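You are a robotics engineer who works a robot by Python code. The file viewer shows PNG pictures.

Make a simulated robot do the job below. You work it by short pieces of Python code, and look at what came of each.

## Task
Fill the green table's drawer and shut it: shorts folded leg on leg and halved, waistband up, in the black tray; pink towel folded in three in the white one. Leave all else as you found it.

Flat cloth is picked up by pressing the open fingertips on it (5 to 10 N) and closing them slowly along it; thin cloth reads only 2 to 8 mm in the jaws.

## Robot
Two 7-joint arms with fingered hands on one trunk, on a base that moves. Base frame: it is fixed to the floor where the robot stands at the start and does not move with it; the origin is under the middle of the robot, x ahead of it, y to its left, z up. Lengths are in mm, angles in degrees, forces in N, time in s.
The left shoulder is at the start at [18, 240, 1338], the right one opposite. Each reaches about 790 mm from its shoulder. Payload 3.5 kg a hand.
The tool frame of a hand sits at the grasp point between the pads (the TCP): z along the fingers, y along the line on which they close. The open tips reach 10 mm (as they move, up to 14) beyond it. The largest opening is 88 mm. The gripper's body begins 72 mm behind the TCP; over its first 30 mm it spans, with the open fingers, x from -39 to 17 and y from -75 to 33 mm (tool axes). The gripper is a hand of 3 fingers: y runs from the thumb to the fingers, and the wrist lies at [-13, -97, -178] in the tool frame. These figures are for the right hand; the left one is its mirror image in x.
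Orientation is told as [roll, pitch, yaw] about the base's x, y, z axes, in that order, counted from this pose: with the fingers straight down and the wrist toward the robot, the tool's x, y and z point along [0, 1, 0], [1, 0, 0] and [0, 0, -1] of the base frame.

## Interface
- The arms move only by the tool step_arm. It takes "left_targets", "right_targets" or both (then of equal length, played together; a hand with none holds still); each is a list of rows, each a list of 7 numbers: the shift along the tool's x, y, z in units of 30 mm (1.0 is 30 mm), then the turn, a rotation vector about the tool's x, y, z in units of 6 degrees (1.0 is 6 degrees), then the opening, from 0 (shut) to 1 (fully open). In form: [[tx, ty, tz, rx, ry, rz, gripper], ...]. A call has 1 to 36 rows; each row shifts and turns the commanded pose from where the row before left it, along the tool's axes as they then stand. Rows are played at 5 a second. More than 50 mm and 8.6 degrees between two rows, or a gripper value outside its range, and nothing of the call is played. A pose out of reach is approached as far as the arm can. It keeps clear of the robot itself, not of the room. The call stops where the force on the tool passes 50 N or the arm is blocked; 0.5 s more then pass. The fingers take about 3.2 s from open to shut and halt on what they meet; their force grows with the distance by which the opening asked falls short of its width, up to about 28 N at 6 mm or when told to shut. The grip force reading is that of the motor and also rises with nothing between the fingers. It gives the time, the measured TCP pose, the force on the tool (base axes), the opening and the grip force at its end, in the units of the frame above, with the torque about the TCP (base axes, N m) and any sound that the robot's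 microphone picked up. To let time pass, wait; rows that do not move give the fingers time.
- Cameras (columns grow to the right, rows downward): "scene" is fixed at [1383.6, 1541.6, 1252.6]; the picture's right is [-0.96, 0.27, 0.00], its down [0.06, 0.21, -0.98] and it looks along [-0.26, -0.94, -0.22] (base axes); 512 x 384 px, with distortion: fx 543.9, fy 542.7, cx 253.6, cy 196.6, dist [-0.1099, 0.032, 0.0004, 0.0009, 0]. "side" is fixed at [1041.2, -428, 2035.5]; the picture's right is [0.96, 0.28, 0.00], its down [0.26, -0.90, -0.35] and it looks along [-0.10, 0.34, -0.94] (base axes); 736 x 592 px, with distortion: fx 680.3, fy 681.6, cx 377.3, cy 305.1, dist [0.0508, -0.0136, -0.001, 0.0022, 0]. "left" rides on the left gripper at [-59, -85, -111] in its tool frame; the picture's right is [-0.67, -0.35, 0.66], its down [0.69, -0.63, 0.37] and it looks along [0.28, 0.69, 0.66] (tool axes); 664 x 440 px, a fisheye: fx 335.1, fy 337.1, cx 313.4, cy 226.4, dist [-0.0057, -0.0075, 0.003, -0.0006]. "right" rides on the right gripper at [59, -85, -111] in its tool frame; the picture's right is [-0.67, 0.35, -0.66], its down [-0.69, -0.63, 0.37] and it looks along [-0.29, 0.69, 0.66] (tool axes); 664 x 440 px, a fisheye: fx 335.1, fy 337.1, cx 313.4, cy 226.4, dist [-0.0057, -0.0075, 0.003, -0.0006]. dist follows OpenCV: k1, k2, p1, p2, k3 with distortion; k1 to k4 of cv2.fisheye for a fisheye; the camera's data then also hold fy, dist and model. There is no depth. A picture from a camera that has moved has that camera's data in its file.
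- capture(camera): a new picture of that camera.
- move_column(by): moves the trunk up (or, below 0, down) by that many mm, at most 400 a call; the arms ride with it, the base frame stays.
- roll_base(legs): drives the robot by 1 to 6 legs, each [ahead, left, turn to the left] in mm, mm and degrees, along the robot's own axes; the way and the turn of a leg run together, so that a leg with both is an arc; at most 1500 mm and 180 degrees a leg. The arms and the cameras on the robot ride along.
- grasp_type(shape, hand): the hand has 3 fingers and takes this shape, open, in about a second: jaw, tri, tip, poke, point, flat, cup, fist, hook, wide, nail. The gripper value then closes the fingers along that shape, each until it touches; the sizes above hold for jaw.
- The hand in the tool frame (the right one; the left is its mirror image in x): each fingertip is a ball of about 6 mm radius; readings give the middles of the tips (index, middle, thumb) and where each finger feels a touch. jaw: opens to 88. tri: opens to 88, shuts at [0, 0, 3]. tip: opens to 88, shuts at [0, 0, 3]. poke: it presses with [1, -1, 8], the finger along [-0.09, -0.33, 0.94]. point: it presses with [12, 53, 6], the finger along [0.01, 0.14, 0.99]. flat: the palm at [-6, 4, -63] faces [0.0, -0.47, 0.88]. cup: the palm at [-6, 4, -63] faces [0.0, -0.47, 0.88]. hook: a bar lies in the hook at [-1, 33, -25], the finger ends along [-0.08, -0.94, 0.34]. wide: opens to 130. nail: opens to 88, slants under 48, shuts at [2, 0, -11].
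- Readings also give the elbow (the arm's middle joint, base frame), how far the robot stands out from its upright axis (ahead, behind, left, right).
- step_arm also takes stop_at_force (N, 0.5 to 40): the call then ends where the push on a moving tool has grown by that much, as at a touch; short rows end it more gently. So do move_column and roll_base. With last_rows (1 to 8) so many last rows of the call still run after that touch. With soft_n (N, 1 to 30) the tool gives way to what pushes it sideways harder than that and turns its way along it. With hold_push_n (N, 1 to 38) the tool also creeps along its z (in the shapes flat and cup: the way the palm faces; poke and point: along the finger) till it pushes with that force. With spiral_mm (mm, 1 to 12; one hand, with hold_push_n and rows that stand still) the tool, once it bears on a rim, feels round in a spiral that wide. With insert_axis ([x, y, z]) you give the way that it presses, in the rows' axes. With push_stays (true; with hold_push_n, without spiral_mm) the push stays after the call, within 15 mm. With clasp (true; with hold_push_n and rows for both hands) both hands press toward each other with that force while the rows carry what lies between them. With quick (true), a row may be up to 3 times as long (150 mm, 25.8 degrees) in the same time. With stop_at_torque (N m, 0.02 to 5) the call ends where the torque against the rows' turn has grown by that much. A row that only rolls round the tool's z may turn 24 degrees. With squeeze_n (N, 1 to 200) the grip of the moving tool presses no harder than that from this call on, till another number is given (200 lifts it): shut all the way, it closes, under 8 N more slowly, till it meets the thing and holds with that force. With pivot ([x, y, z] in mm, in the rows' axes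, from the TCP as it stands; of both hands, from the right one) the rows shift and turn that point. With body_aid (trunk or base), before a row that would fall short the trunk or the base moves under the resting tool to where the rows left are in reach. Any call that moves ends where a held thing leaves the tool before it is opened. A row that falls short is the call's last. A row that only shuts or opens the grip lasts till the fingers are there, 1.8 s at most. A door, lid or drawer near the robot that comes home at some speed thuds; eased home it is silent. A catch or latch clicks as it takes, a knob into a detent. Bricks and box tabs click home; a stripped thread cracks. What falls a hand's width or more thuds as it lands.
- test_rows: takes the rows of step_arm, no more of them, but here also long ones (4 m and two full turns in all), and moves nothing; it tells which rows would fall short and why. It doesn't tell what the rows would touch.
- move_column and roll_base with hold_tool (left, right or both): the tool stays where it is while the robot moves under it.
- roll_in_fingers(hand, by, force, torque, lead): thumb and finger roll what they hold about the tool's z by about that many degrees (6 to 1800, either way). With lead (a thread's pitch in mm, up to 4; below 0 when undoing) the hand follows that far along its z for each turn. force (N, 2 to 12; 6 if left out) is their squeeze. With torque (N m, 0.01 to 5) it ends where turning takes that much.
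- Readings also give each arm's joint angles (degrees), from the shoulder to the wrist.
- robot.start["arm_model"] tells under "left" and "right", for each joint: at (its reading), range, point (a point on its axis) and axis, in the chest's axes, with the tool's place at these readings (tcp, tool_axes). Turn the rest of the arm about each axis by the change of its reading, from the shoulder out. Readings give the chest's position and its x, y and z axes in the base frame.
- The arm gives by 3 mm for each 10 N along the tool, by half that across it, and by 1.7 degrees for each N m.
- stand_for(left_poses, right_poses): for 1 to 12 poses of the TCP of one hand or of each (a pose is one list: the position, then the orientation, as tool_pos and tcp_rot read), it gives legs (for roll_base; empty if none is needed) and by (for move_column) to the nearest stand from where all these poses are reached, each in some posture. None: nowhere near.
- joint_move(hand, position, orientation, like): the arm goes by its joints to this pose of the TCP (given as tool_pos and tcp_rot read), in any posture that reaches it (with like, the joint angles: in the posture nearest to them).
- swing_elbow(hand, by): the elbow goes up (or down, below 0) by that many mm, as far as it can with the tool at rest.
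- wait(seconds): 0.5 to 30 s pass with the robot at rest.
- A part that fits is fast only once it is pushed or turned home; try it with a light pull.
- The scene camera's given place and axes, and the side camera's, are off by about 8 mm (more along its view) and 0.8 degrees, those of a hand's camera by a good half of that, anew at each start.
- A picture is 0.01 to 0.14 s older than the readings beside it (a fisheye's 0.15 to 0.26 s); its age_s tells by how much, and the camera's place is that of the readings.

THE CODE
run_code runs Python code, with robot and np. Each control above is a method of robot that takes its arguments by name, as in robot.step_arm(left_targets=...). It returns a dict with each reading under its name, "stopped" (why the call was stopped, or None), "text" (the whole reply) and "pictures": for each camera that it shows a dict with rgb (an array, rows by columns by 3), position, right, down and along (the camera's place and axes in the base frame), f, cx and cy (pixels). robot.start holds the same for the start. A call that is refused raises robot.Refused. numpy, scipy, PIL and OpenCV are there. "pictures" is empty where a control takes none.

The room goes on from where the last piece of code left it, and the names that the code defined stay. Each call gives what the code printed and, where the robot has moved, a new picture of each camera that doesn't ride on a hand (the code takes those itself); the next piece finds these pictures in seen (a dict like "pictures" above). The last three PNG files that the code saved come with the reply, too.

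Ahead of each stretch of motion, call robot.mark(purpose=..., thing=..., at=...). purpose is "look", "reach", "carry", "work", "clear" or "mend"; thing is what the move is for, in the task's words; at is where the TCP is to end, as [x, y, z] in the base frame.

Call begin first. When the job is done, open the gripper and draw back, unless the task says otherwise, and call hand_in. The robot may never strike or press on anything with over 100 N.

Request:
begin()

```text
The code runs in /workdir/runs/start0.
time_s: 0.0
left_tool_pos: [398.4, 69.6, 1082.8]
left_tcp_rot: [0.1, 0.1, 0.0]
left_contact_force: [0.0, 0.0, 0.0]
left_torque: [0.0, 0.0, 0.0]
left_width: 87.6
left_gripper_force: 0.1
left_shape: jaw
left_fingertips: [[-4.8, 48.6, 1.7], [9.1, 49.6, 2.8], [0.1, -50.6, 0.7]]
left_joint angles: [19.2, -4.1, -24.5, 122.8, 37.6, -137.4, 75.0]
left_elbow: [132.0, 200.0, 1061.0]
right_tool_pos: [349.6, -289.8, 948.4]
right_tcp_rot: [0.0, 0.1, 0.0]
right_contact_force: [0.0, 0.0, 0.0]
right_torque: [0.0, 0.0, 0.0]
right_width: 87.6
right_gripper_force: 0.0
right_shape: jaw
right_fingertips: [[4.8, 48.7, 1.3], [-8.5, 49.4, 2.9], [0.1, -50.0, 1.2]]
right_joint angles: [-10.8, 23.0, -4.0, 123.9, 40.2, -86.9, 38.8]
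right_elbow: [-22.0, -356.0, 1059.0]
trunk travel left (down, up): [-410.0, 45.0]
robot x, y, heading: [1.5, -1.1, 0.2]
stands out: [460.0, 230.0, 300.0, 420.0]
chest position: [-27.0, -1.2, 1336.1]
chest axes: [[1.0, 0.0, -0.0071], [0.0, 1.0, 0.0009], [0.0071, -0.0009, 1.0]]
at 0 s; pictures: scene, side
```

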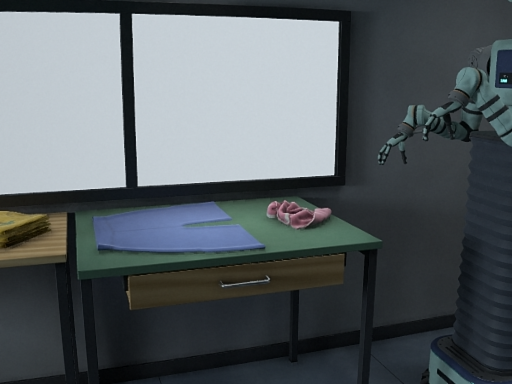

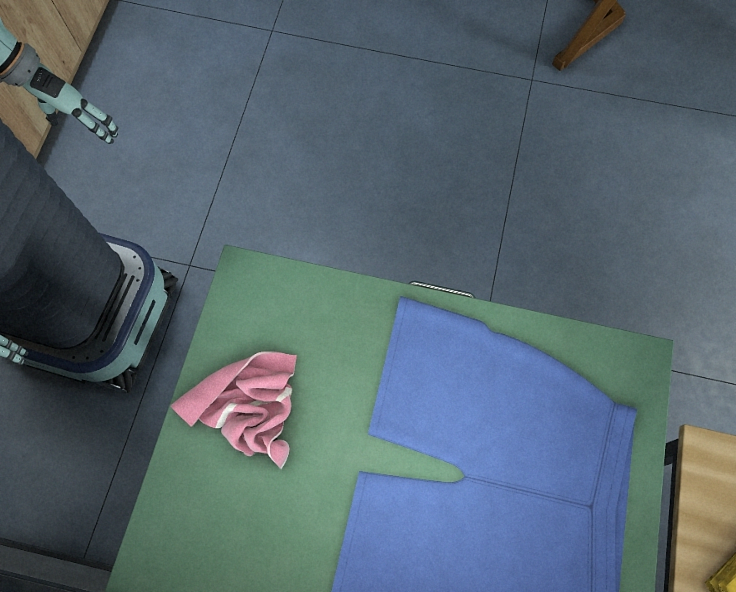

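```python
import numpy as np, cv2
from PIL import Image
s=robot.start
for k,v in s.items():
    if k=='pictures':
        for c,p in v.items():
            print(c,{kk:(vv if kk!='rgb' else vv.shape) for kk,vv in p.items()})
    else: print(k,':',v)
def save(p,name,scale=2,crop=None):
    im=p['rgb'] if isinstance(p,dict) else p
    if crop: im=im[crop[1]:crop[3],crop[0]:crop[2]]
    im=cv2.resize(im,None,fx=scale,fy=scale,interpolation=cv2.INTER_CUBIC)
    Image.fromarray(im).save(name)
save(s['pictures']['scene'],'a.png',3)
save(s['pictures']['side'],'b.png',2)
print([m for m in dir(robot) if not m.startswith('_')])
```

```text
stopped : None
text : time_s: 0.0
left_tool_pos: [398.4, 69.6, 1082.8]
left_tcp_rot: [0.1, 0.1, 0.0]
left_contact_force: [0.0, 0.0, 0.0]
left_torque: [0.0, 0.0, 0.0]
left_width: 87.6
left_gripper_force: 0.1
left_shape: jaw
left_fingertips: [[-4.8, 48.6, 1.7], [9.1, 49.6, 2.8], [0.1, -50.6, 0.7]]
left_joint angles: [19.2, -4.1, -24.5, 122.8, 37.6, -137.4, 75.0]
left_elbow: [132.0, 200.0, 1061.0]
right_tool_pos: [349.6, -289.8, 948.4]
right_tcp_rot: [0.0, 0.1, 0.0]
right_contact_force: [0.0, 0.0, 0.0]
right_torque: [0.0, 0.0, 0.0]
right_width: 87.6
right_gripper_force: 0.0
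right_shape: jaw
right_fingertips: [[4.8, 48.7, 1.3], [-8.5, 49.4, 2.9], [0.1, -50.0, 1.2]]
right_joint angles: [-10.8, 23.0, -4.0, 123.9, 40.2, -86.9, 38.8]
right_elbow: [-22.0, -356.0, 1059.0]
trunk travel left (down, up): [-410.0, 45.0]
robot x, y, heading: [1.5, -1.1, 0.2]
stands out: [460.0, 230.0, 300.0, 420.0]
chest position: [-27.0, -1.2, 1336.1]
chest axes: [[1.0, 0.0, -0.0071], [0.0, 1.0, 0.0009], [0.0071, -0.0009, 1.0]]
time_s : 0.0
left_tool_pos : [398.4, 69.6, 1082.8]
left_tcp_rot : [0.1, 0.1, 0.0]
left_contact_force : [0.0, 0.0, 0.0]
left_torque : [0.0, 0.0, 0.0]
left_width : 87.6
left_gripper_force : 0.1
left_shape : jaw
left_fingertips : [[-4.8, 48.6, 1.7], [9.1, 49.6, 2.8], [0.1, -50.6, 0.7]]
left_joint angles : [19.2, -4.1, -24.5, 122.8, 37.6, -137.4, 75.0]
left_elbow : [132.0, 200.0, 1061.0]
right_tool_pos : [349.6, -289.8, 948.4]
right_tcp_rot : [0.0, 0.1, 0.0]
right_contact_force : [0.0, 0.0, 0.0]
right_torque : [0.0, 0.0, 0.0]
right_width : 87.6
right_gripper_force : 0.0
right_shape : jaw
right_fingertips : [[4.8, 48.7, 1.3], [-8.5, 49.4, 2.9], [0.1, -50.0, 1.2]]
right_joint angles : [-10.8, 23.0, -4.0, 123.9, 40.2, -86.9, 38.8]
right_elbow : [-22.0, -356.0, 1059.0]
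trunk travel left (down, up) : [-410.0, 45.0]
robot x, y, heading : [1.5, -1.1, 0.2]
stands out : [460.0, 230.0, 300.0, 420.0]
chest position : [-27.0, -1.2, 1336.1]
chest axes : [[1.0, 0.0, -0.0071], [0.0, 1.0, 0.0009], [0.0071, -0.0009, 1.0]]
scene {'position': array([1383.6, 1541.6, 1252.6]), 'right': array([-0.964 ,  0.2659,  0.    ]), 'down': array([ 0.0582,  0.211 , -0.9758]), 'along': array([-0.2595, -0.9406, -0.2188]), 'f': 543.9, 'cx': 253.6, 'cy': 196.6, 'fy': 542.7, 'dist': array([-0.1099,  0.032 ,  0.0004,  0.0009,  0.    ]), 'model': 'radial', 'age_s': 0.044, 'rgb': (384, 512, 3)}
right {'position': array([ 265.4, -231.2, 1058.8]), 'right': array([ 0.3501, -0.6702,  0.6545]), 'down': array([-0.6297, -0.6856, -0.3653]), 'along': array([ 0.6934, -0.2842, -0.662 ]), 'f': 335.1, 'cx': 313.4, 'cy': 226.4, 'fy': 337.1, 'dist': array([-0.0057, -0.0075,  0.003 , -0.0006]), 'model': 'fisheye', 'age_s': 0.223, 'rgb': (440, 664, 3)}
left {'position': array([ 313.4,   10.1, 1193.7]), 'right': array([-0.3497, -0.6685, -0.6565]), 'down': array([-0.6301,  0.6863, -0.3632]), 'along': array([ 0.6934,  0.2866, -0.6612]), 'f': 335.1, 'cx': 313.4, 'cy': 226.4, 'fy': 337.1, 'dist': array([-0.0057, -0.0075,  0.003 , -0.0006]), 'model': 'fisheye', 'age_s': 0.232, 'rgb': (440, 664, 3)}
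side {'position': array([1041.2, -428. , 2035.5]), 'right': array([0.9594, 0.2819, 0.    ]), 'down': array([ 0.2642, -0.8991, -0.3492]), 'along': array([-0.0984,  0.335 , -0.9371]), 'f': 680.3, 'cx': 377.3, 'cy': 305.1, 'fy': 681.6, 'dist': array([ 0.0508, -0.0136, -0.001 ,  0.0022,  0.    ]), 'model': 'radial', 'age_s': 0.039, 'rgb': (592, 736, 3)}
arm_model : {'left': {'at': [19.16, -4.1, -24.5, 122.84, 37.62, -137.42, 75.04], 'range': [[-66.0, 170.0], [-23.0, 147.0], [-147.0, 147.0], [2.0, 144.0], [-164.0, 164.0], [-164.0, 164.0], [-172.0, 172.0]], 'point': [[38.9, 174.2, 1.0], [45.5, 241.2, 2.0], [73.2, 233.3, -83.6], [161.2, 200.4, -274.5], [228.4, 156.5, -221.9], [328.3, 84.2, -71.7], [361.7, 84.2, -115.4]], 'axis': [[0.0002, -0.9556, -0.2947], [0.9443, -0.0967, 0.3144], [-0.3066, 0.0876, 0.9478], [-0.5001, -0.862, -0.0821], [-0.5141, 0.3719, -0.7729], [-0.9685, -0.2233, -0.1104], [-0.6071, 0.0003, 0.7947]], 'slides': [False, False, False, False, False, False, False], 'tcp': [426.3, 71.4, -248.9], 'tool_axes': [[0.0002, 1.0, -0.0002], [1.0, -0.0002, 0.0066], [0.0066, -0.0002, -1.0]]}, 'right': {'at': [-10.82, 23.02, -4.04, 123.93, 40.16, -86.9, 38.81], 'range': [[-66.0, 170.0], [-23.0, 147.0], [-147.0, 147.0], [2.0, 144.0], [-164.0, 164.0], [-164.0, 164.0], [-172.0, 172.0]], 'point': [[38.9, -171.9, 1.3], [35.2, -239.1, 1.7], [18.4, -274.1, -79.9], [7.4, -355.3, -276.2], [102.5, -343.9, -270.7], [280.5, -300.5, -205.8], [313.9, -300.6, -249.5]], 'axis': [[-0.0002, -0.9551, 0.2963], [-0.9824, 0.0557, 0.1786], [-0.1861, -0.3866, -0.9033], [0.0879, -0.9222, 0.3765], [0.9159, 0.2235, 0.3336], [0.7351, -0.6747, -0.0666], [0.6072, -0.0014, -0.7946]], 'slides': [False, False, False, False, False, False, False], 'tcp': [378.6, -288.1, -383.0], 'tool_axes': [[-0.0002, 1.0,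 -0.0019], [1.0, 0.0002, 0.0067], [0.0067, -0.0019, -1.0]]}}
['Refused', 'start']
at 0 s; pictures: a.png, b.png
```

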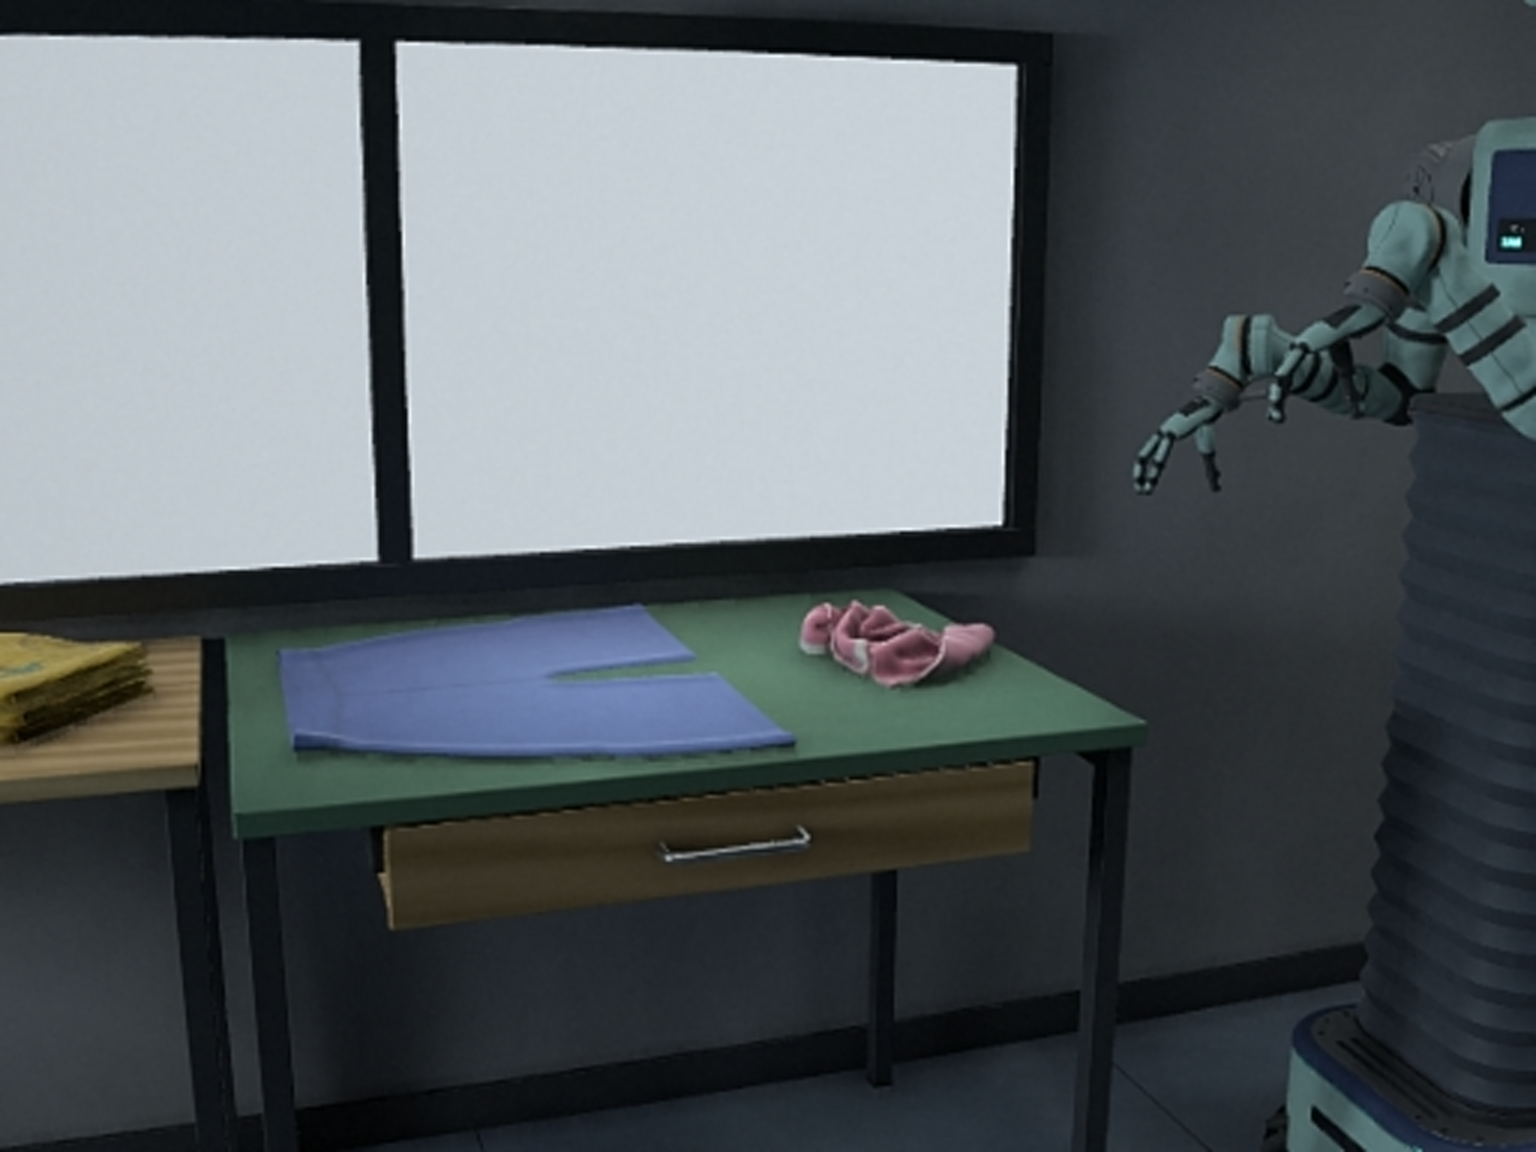

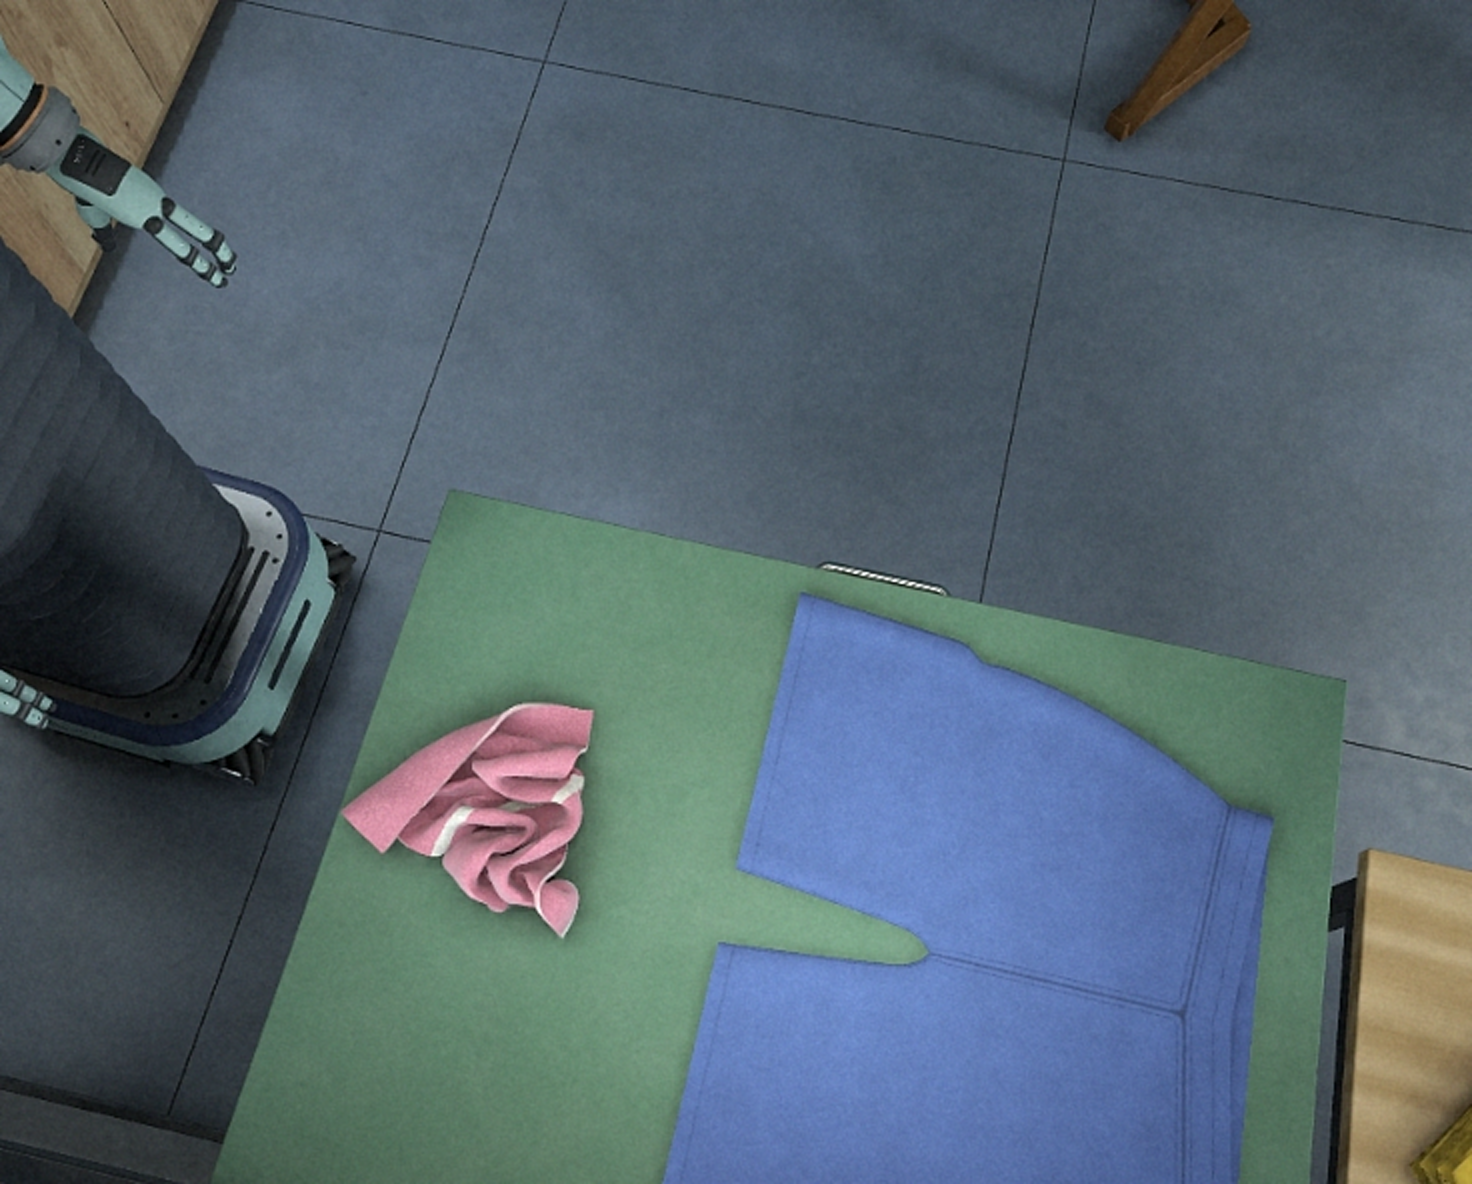

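```python
def K(p): return np.array([[p['f'],0,p['cx']],[0,p.get('fy',p['f']),p['cy']],[0,0,1.]])
def Rm(p):
    R=np.array([p['right'],p['down'],p['along']],float)
    u,_,vt=np.linalg.svd(R); return u@vt
def ray(p,u,v):
    pt=np.array([[[u,v]]],float)
    if p['model']=='fisheye': n=cv2.fisheye.undistortPoints(pt,K(p),np.array(p['dist'],float))[0,0]
    else: n=cv2.undistortPointsIter(pt,K(p),np.array(p['dist'],float),None,None,(3,50,1e-9))[0,0]
    d=Rm(p).T@np.array([n[0],n[1],1.]); return np.array(p['position'],float),d/np.linalg.norm(d)
def onz(p,u,v,z):
    o,d=ray(p,u,v); return o+d*(z-o[2])/d[2]
def proj(p,X):
    X=np.atleast_2d(np.array(X,float)); c=(X-np.array(p['position']))@Rm(p).T
    if p['model']=='fisheye':
        r=np.hypot(c[:,0],c[:,1])+1e-12; th=np.arctan2(r,c[:,2]); k=p['dist']
        td=th*(1+k[0]*th**2+k[1]*th**4+k[2]*th**6+k[3]*th**8)
        out=np.stack([p['f']*td*c[:,0]/r+p['cx'],p['fy']*td*c[:,1]/r+p['cy']],1)
        out[th>1.5]=-1e4
        return out
    x=c[:,0]/c[:,2]; y=c[:,1]/c[:,2]; r2=x*x+y*y; k1,k2,p1,p2,k3=p['dist']
    rad=1+k1*r2+k2*r2*r2+k3*r2**3
    xd=x*rad+2*p1*x*y+p2*(r2+2*x*x); yd=y*rad+p1*(r2+2*y*y)+2*p2*x*y
    out=np.stack([p['f']*xd+p['cx'],p['fy']*yd+p['cy']],1); out[(c[:,2]<=0)|(r2>1.5)]=-1e4
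    return out
def tri(obs):
    A=np.zeros((3,3));b=np.zeros(3);rs=[]
    for p,u,v in obs:
        o,d=ray(p,u,v); M=np.eye(3)-np.outer(d,d); A+=M;b+=M@o; rs.append((o,M))
    X=np.linalg.solve(A,b); return X,[round(float(np.linalg.norm(M@(X-o))),1) for o,M in rs]
np.set_printoptions(precision=1,suppress=True,linewidth=160)
P0=s['pictures']; sc=P0['scene']; sd=P0['side']
def u3(x,y,k): return ((x+.5)/k-.5,(y+.5)/k-.5)
pairs={'table corner near robot':((1146,722),(449,490)),'table corner far':((235,815),(1346,681)),
'hem outer front':((796,740),(803,593)),'hem inner front':((718,675),(737,868)),'hem inner back':((696,657),(720,943)),
'crotch':((548,678),(929,955)),'waist front':((295,738),(1272,818)),'handle a':((808,839),(824,565)),'handle b':((668,856),(945,591))}
for k,(a,b) in pairs.items():
    print(k,tri([(sc,*u3(*a,3)),(sd,*u3(*b,2))]))
save(P0['left'],'a.png',2);save(P0['right'],'b.png',2)
```

```text
table corner near robot (array([559.7,  72.8, 743.8]), [0.8, 0.8])
table corner far (array([1478.1,  123.9,  749.4]), [3.2, 3.2])
hem outer front (array([944.2,  62.9, 754.4]), [3.6, 3.6])
hem inner front (array([ 956.4, -218.7,  746.4]), [5.9, 5.9])
hem inner back (array([ 963.4, -290.1,  750.2]), [3.7, 3.7])
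crotch (array([1148.6, -245.9,  750.4]), [5.5, 5.5])
waist front (array([1425.4,  -36.5,  766.7]), [3.1, 3.1])
handle a (array([951.7, 130.4, 676. ]), [3.4, 3.4])
handle b (array([1087.2,  136.8,  675.9]), [0.1, 0.1])
at 0 s; pictures: a.png, b.png
```

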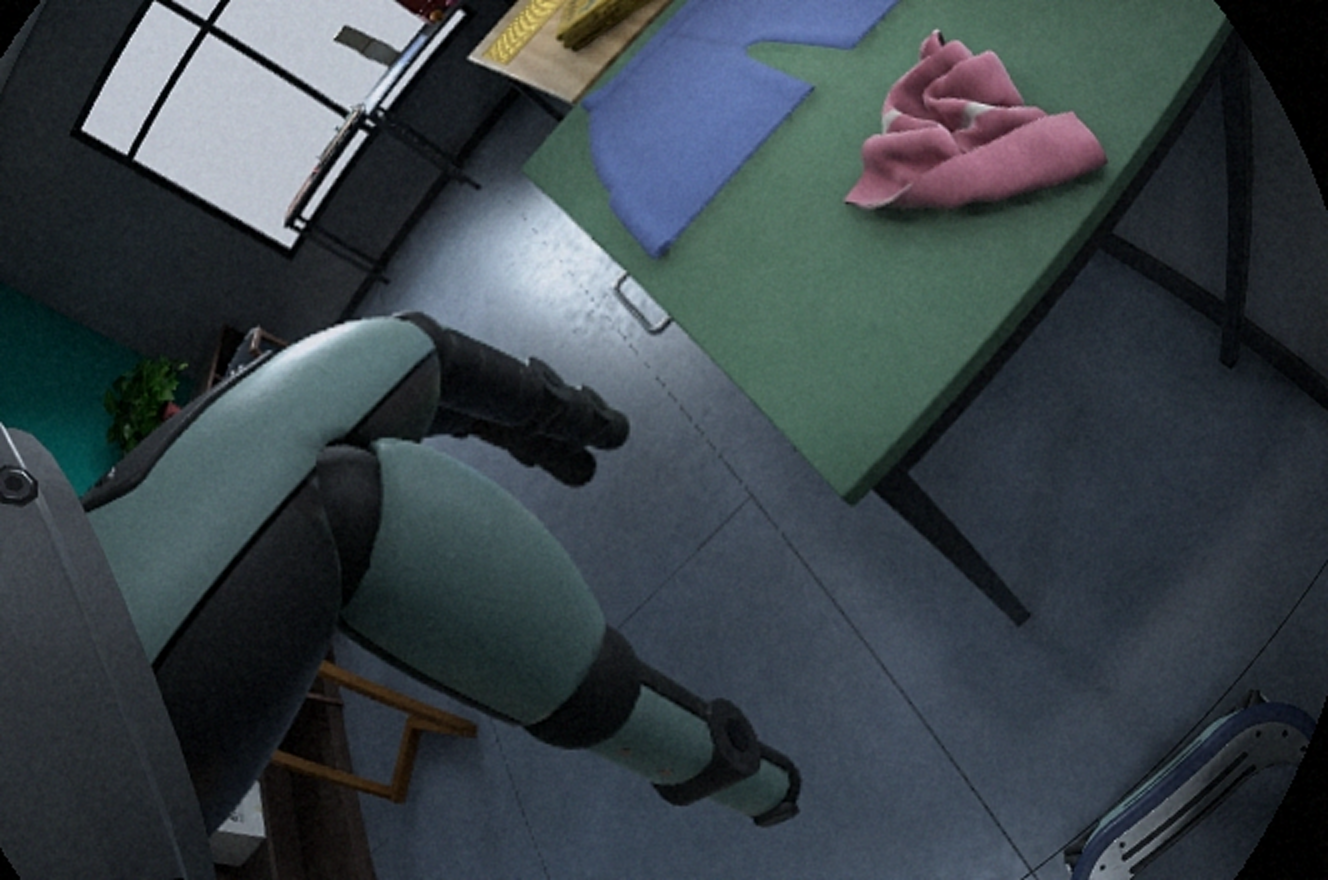

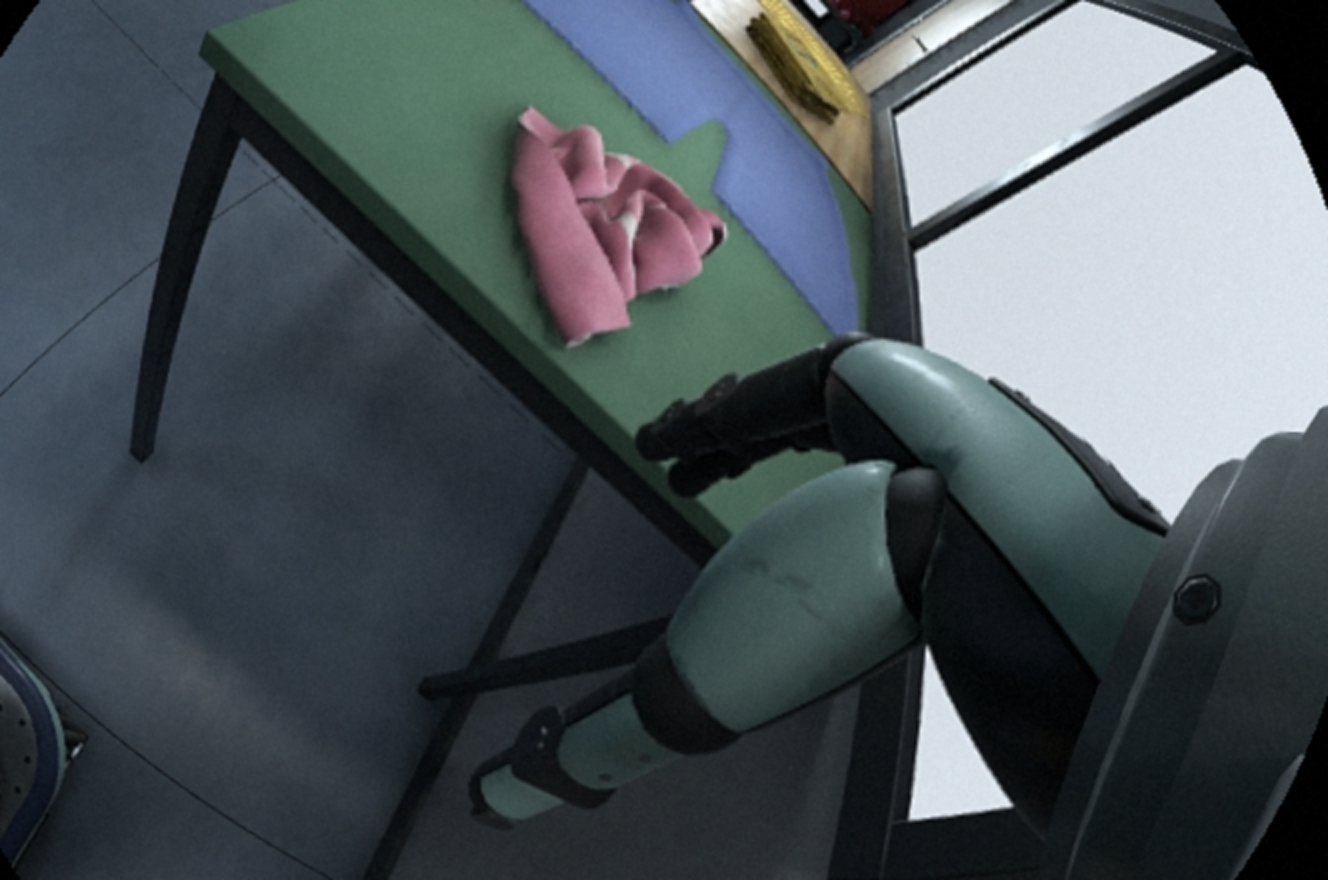

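```python
def ortho(p,z,xr=(500,1560),yr=(-680,200),k=1.3,grid=50):
    xs=np.arange(xr[0],xr[1],1/k); ys=np.arange(yr[1],yr[0],-1/k)
    X,Y=np.meshgrid(xs,ys); pts=np.stack([X.ravel(),Y.ravel(),np.full(X.size,z)],1)
    uv=proj(p,pts).reshape(X.shape+(2,)).astype(np.float32)
    im=cv2.remap(p['rgb'],uv[...,0],uv[...,1],cv2.INTER_CUBIC)
    if grid:
        ov=im.copy()
        for x in range(int(np.ceil(xr[0]/grid)*grid),int(xr[1]),grid):
            c=int(round((x-xr[0])*k)); cv2.line(ov,(c,0),(c,im.shape[0]),(255,255,0),1)
        for y in range(int(np.ceil(yr[0]/grid)*grid),int(yr[1]),grid):
            r=int(round((yr[1]-y)*k)); cv2.line(ov,(0,r),(im.shape[1],r),(255,255,0),1)
        im=cv2.addWeighted(ov,.3,im,.7,0)
        for x in range(int(np.ceil(xr[0]/grid)*grid),int(xr[1]),grid):
            c=int(round((x-xr[0])*k)); cv2.putText(im,str(x),(c+2,12),cv2.FONT_HERSHEY_SIMPLEX,.42,(255,255,0),1,cv2.LINE_AA)
        for y in range(int(np.ceil(yr[0]/grid)*grid),int(yr[1]),grid):
            r=int(round((yr[1]-y)*k)); cv2.putText(im,str(y),(2,r-2),cv2.FONT_HERSHEY_SIMPLEX,.42,(255,255,0),1,cv2.LINE_AA)
    return im
def sv(im,name): Image.fromarray(im).save(name)
sv(ortho(sd,750),'a.png'); sv(ortho(sc,750),'b.png'); sv(ortho(P0['right'],750),'c.png')
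```

```text
at 0 s; pictures: a.png, b.png, c.png
```

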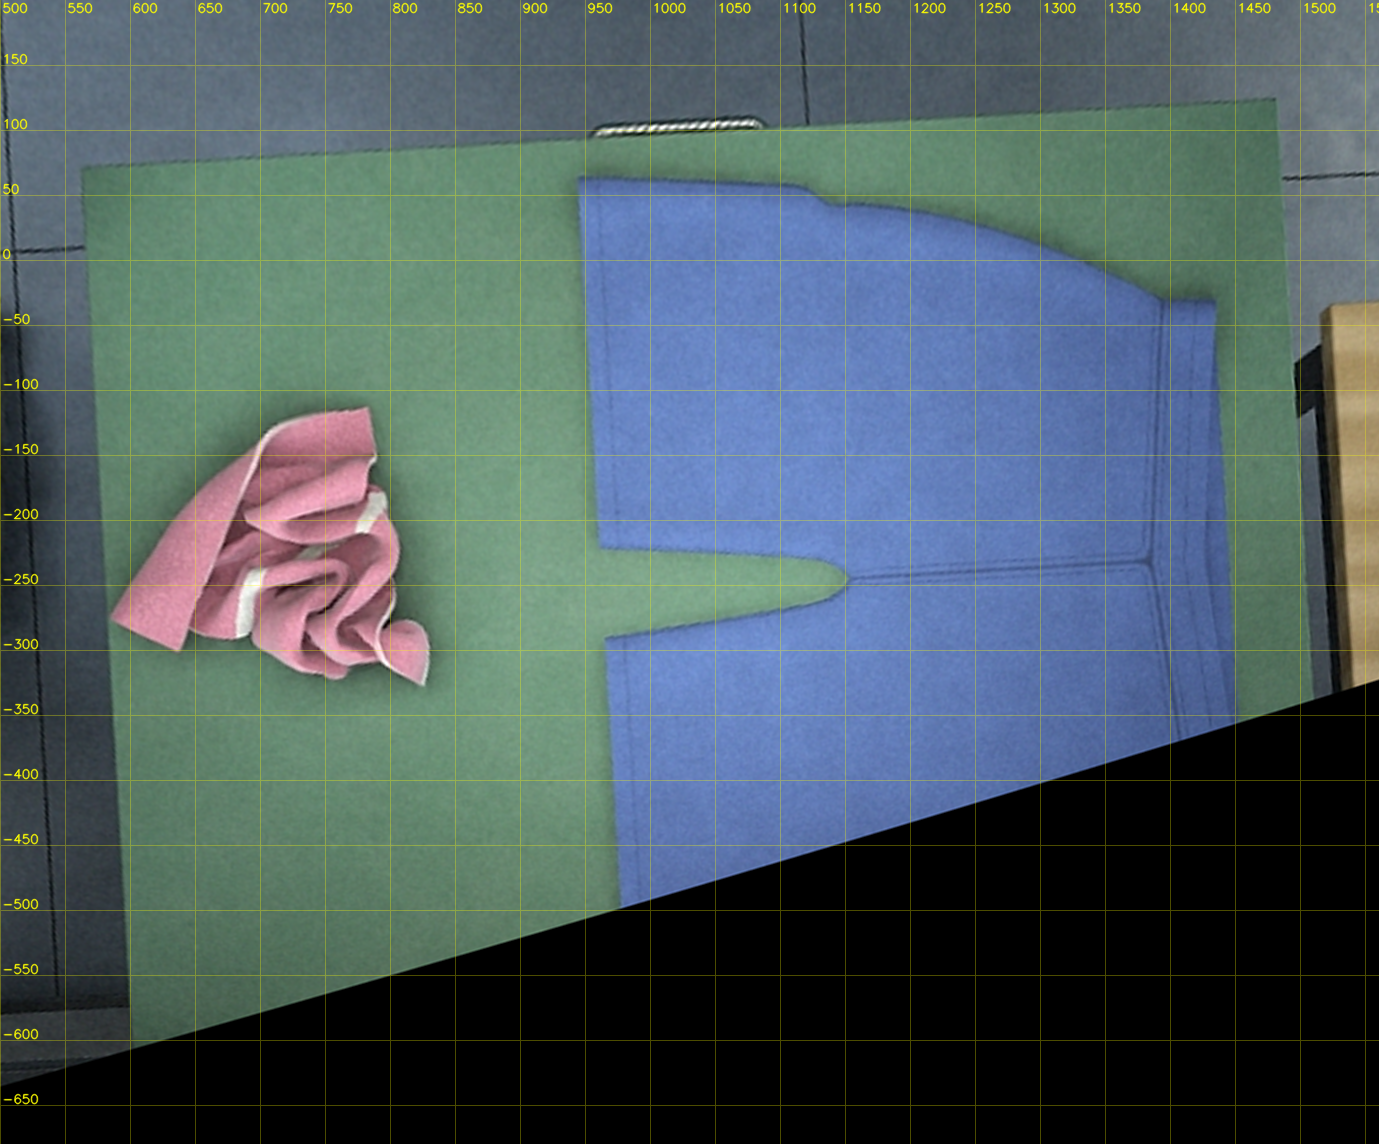

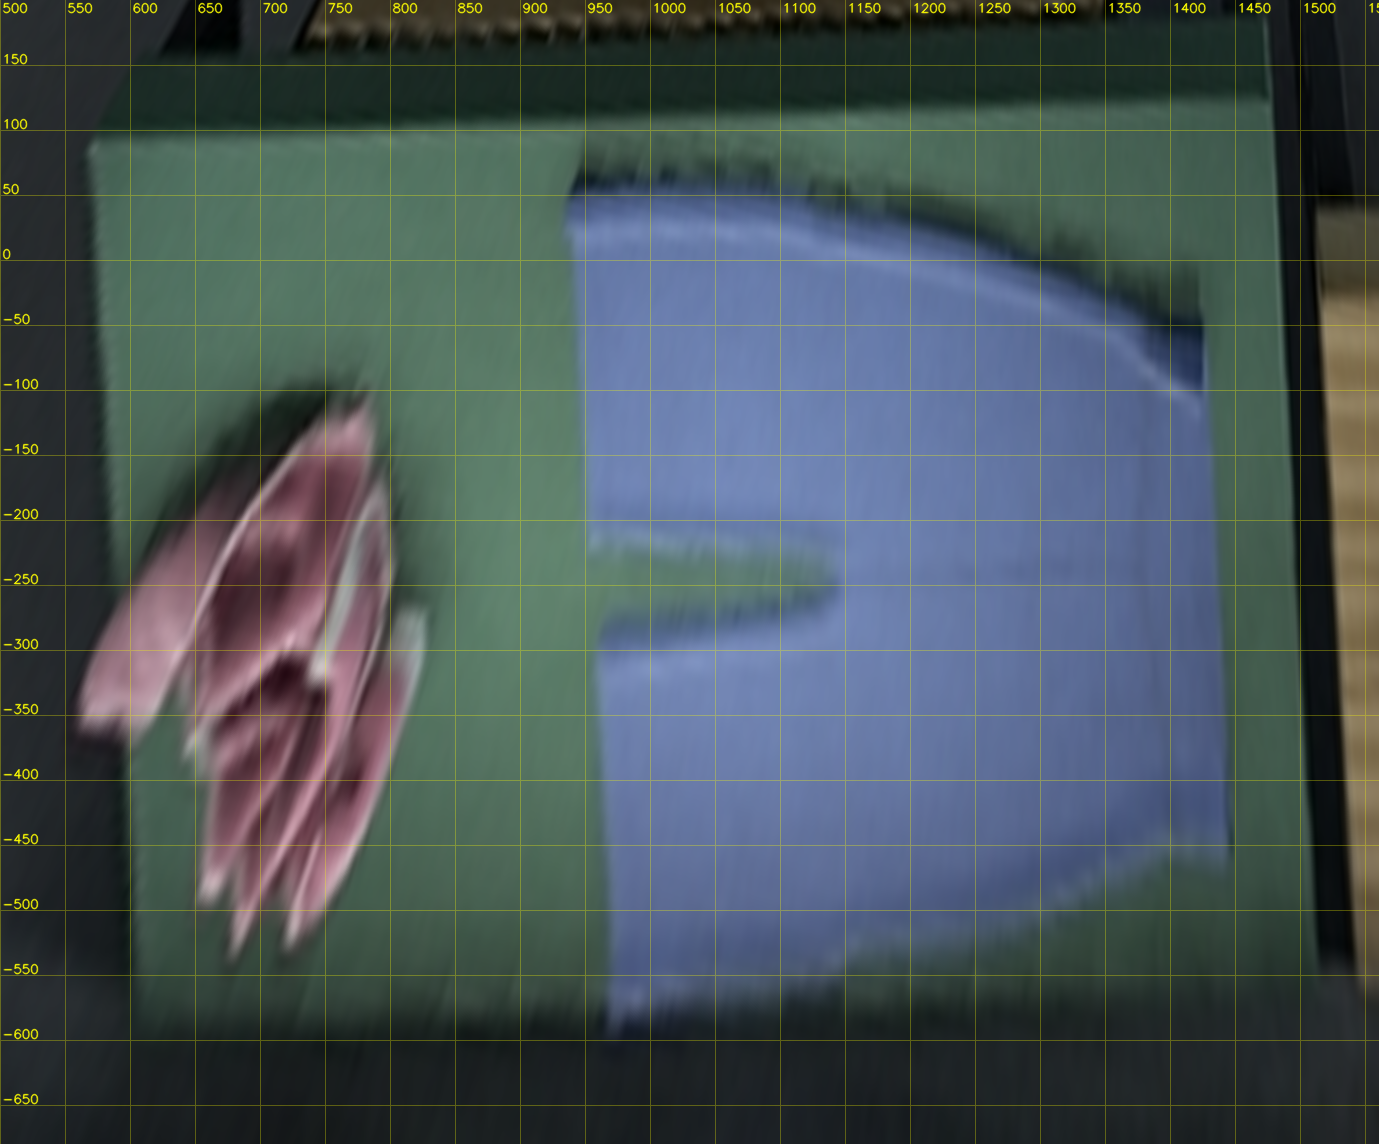

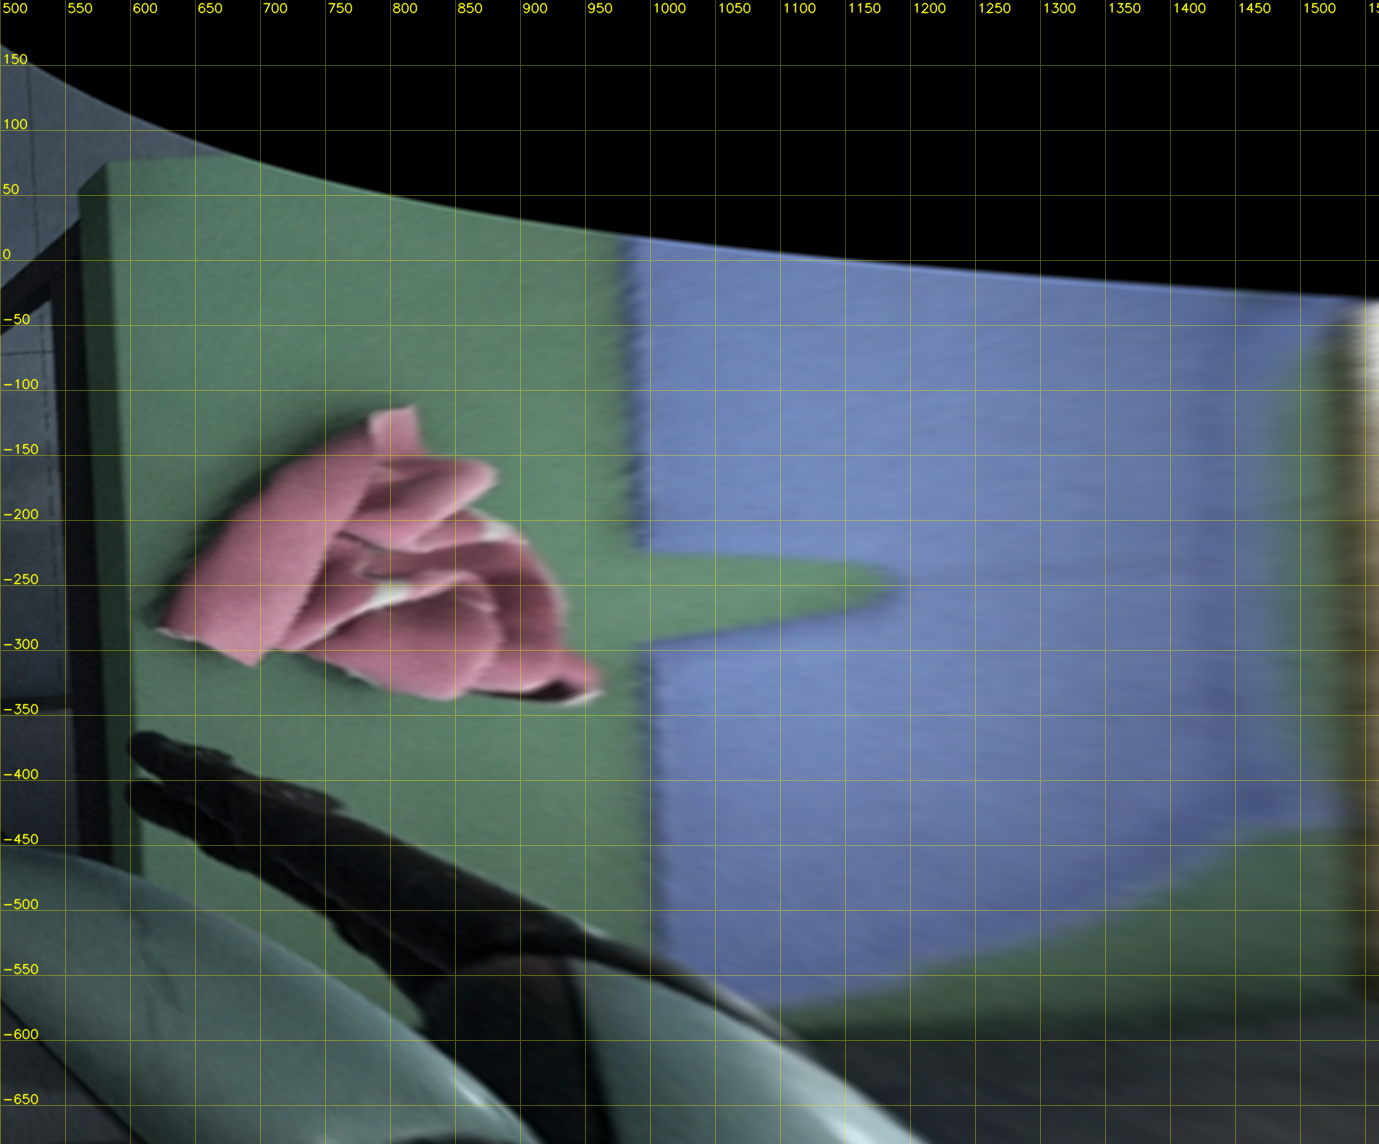

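```python
for x in [600,700,750,800,850,900,1000]:
    for rot in ([0,0,0],[0,-25,0]):
        try:
            r=robot.stand_for(right_poses=[[x,-200,760]+rot],left_poses=[[x,200,760]+rot])
            print(x,rot,{k:v for k,v in r.items() if k not in('pictures','stopped')})
        except robot.Refused as e: print(x,'ref',e)
# column outline from the scene picture
for (u,v) in [(1412,400),(1385,800),(1358,1015),(1290,1040)]:
    o,d=ray(sc,*u3(u,v,3)); t=(0-o[1])/d[1]; print((u,v),o+t*d)
```

```text
600 [0, 0, 0] {'text': 'legs: []\nby: -300.0', 'legs': [], 'by': -300.0}
600 [0, -25, 0] {'text': 'legs: []\nby: -200.0', 'legs': [], 'by': -200.0}
700 [0, 0, 0] {'text': 'legs: []\nby: -400.0', 'legs': [], 'by': -400.0}
700 [0, -25, 0] {'text': 'legs: []\nby: -300.0', 'legs': [], 'by': -300.0}
750 [0, 0, 0] {'text': 'legs: [[75.0, 0.0, 0.0]]\nby: -400.0', 'legs': [[75.0, 0.0, 0.0]], 'by': -400.0}
750 [0, -25, 0] {'text': 'legs: []\nby: -400.0', 'legs': [], 'by': -400.0}
800 [0, 0, 0] {'text': 'legs: [[150.0, 0.0, 0.0]]\nby: -300.0', 'legs': [[150.0, 0.0, 0.0]], 'by': -300.0}
800 [0, -25, 0] {'text': 'legs: [[75.0, 0.0, 0.0]]\nby: -400.0', 'legs': [[75.0, 0.0, 0.0]], 'by': -400.0}
850 [0, 0, 0] {'text': 'legs: [[150.0, 0.0, 0.0]]\nby: -400.0', 'legs': [[150.0, 0.0, 0.0]], 'by': -400.0}
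850 [0, -25, 0] {'text': 'legs: [[75.0, 0.0, 0.0]]\nby: -400.0', 'legs': [[75.0, 0.0, 0.0]], 'by': -400.0}
900 [0, 0, 0] {'text': 'legs: [[225.0, 0.0, 0.0]]\nby: -400.0', 'legs': [[225.0, 0.0, 0.0]], 'by': -400.0}
900 [0, -25, 0] {'text': 'legs: [[150.0, 0.0, 0.0]]\nby: -400.0', 'legs': [[150.0, 0.0, 0.0]], 'by': -400.0}
1000 [0, 0, 0] {'text': 'legs: [[300.0, 0.0, 0.0]]\nby: -400.0', 'legs': [[300.0, 0.0, 0.0]], 'by': -400.0}
1000 [0, -25, 0] {'text': 'legs: [[225.0, 0.0, 0.0]]\nby: -400.0', 'legs': [[225.0, 0.0, 0.0]], 'by': -400.0}
(1412, 400) [ 202.3    0.  1068.8]
(1385, 800) [191.6  -0.  593.4]
(1358, 1015) [198.9   0.  313.6]
(1290, 1040) [294.   -0.  294.8]
at 0 s; pictures: scene, side
```

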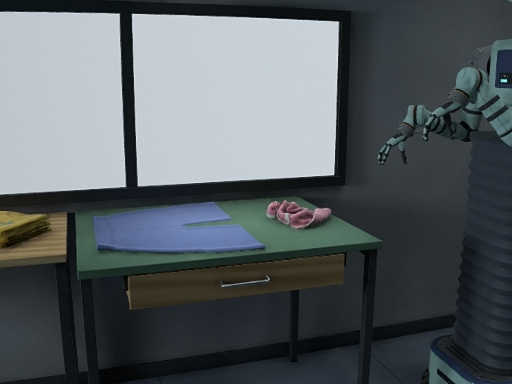

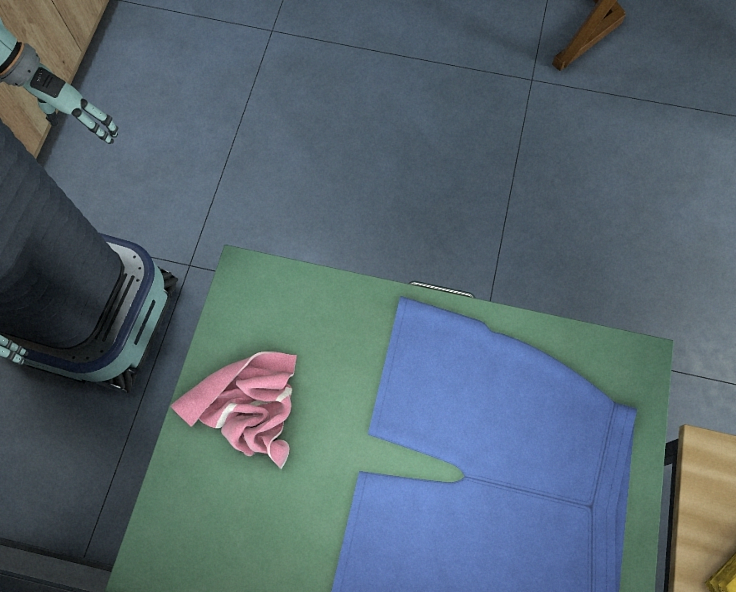

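```python
for n,(u,v) in {'chair foot':(1120,138),'cab a':(75,318),'cab b':(220,0),'wheel L':(355,560),'wheel R':(255,783),'wall':(215,1140)}.items():
    print(n,onz(sd,*u3(u,v,2),0))
print('chair feet from left cam',onz(P0['left'],*u3(475,730,2),0),onz(P0['left'],*u3(400,800,2),0))
print('leg foot',tri([(P0['left'],*u3(1022,620,2)),(P0['right'],*u3(142,458,2))]))
print('corner',tri([(P0['left'],*u3(843,497,2)),(P0['right'],*u3(207,32,2)),(sd,*u3(449,490,2))]),tri([(P0['left'],*u3(843,497,2)),(P0['right'],*u3(207,32,2))]))
sv(ortho(sd,300,xr=(-300,500),yr=(-400,400),k=1.2),'a.png')
sv(ortho(sd,0,xr=(-600,2200),yr=(-700,1600),k=.45,grid=200),'b.png')
for pose in ([900,-600,900,0,0,-90],[1200,-100,800,0,0,-87]):
    r=robot.stand_for(right_poses=[pose],left_poses=[[pose[0]+400]+pose[1:]]); print(r['text'])
```

```text
chair foot [1203.5 1359.8   -0. ]
cab a [-442.2  482.5   -0. ]
cab b [-485.5 1188.9   -0. ]
wheel L [183. 201.   0.]
wheel R [ 177.6 -181.7    0. ]
wall [ 330.4 -658.2    0. ]
chair feet from left cam [1215.2 1375.1    0. ] [1192.2 1850.2    0. ]
leg foot (array([585.9,  33.8, -15.5]), [3.6, 3.6])
corner (array([568.1,  62.9, 762.6]), [0.7, 1.4, 2.1]) (array([568.8,  62.3, 761.4]), [0.3, 0.3])
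legs: [[1050.0, -975.0, 0.0], [0.0, 0.0, -90.0]]
by: -100.0
legs: [[1050.0, 375.0, 0.0], [0.0, 0.0, -60.0]]
by: -400.0
at 0 s; pictures: scene, side, a.png, b.png
```

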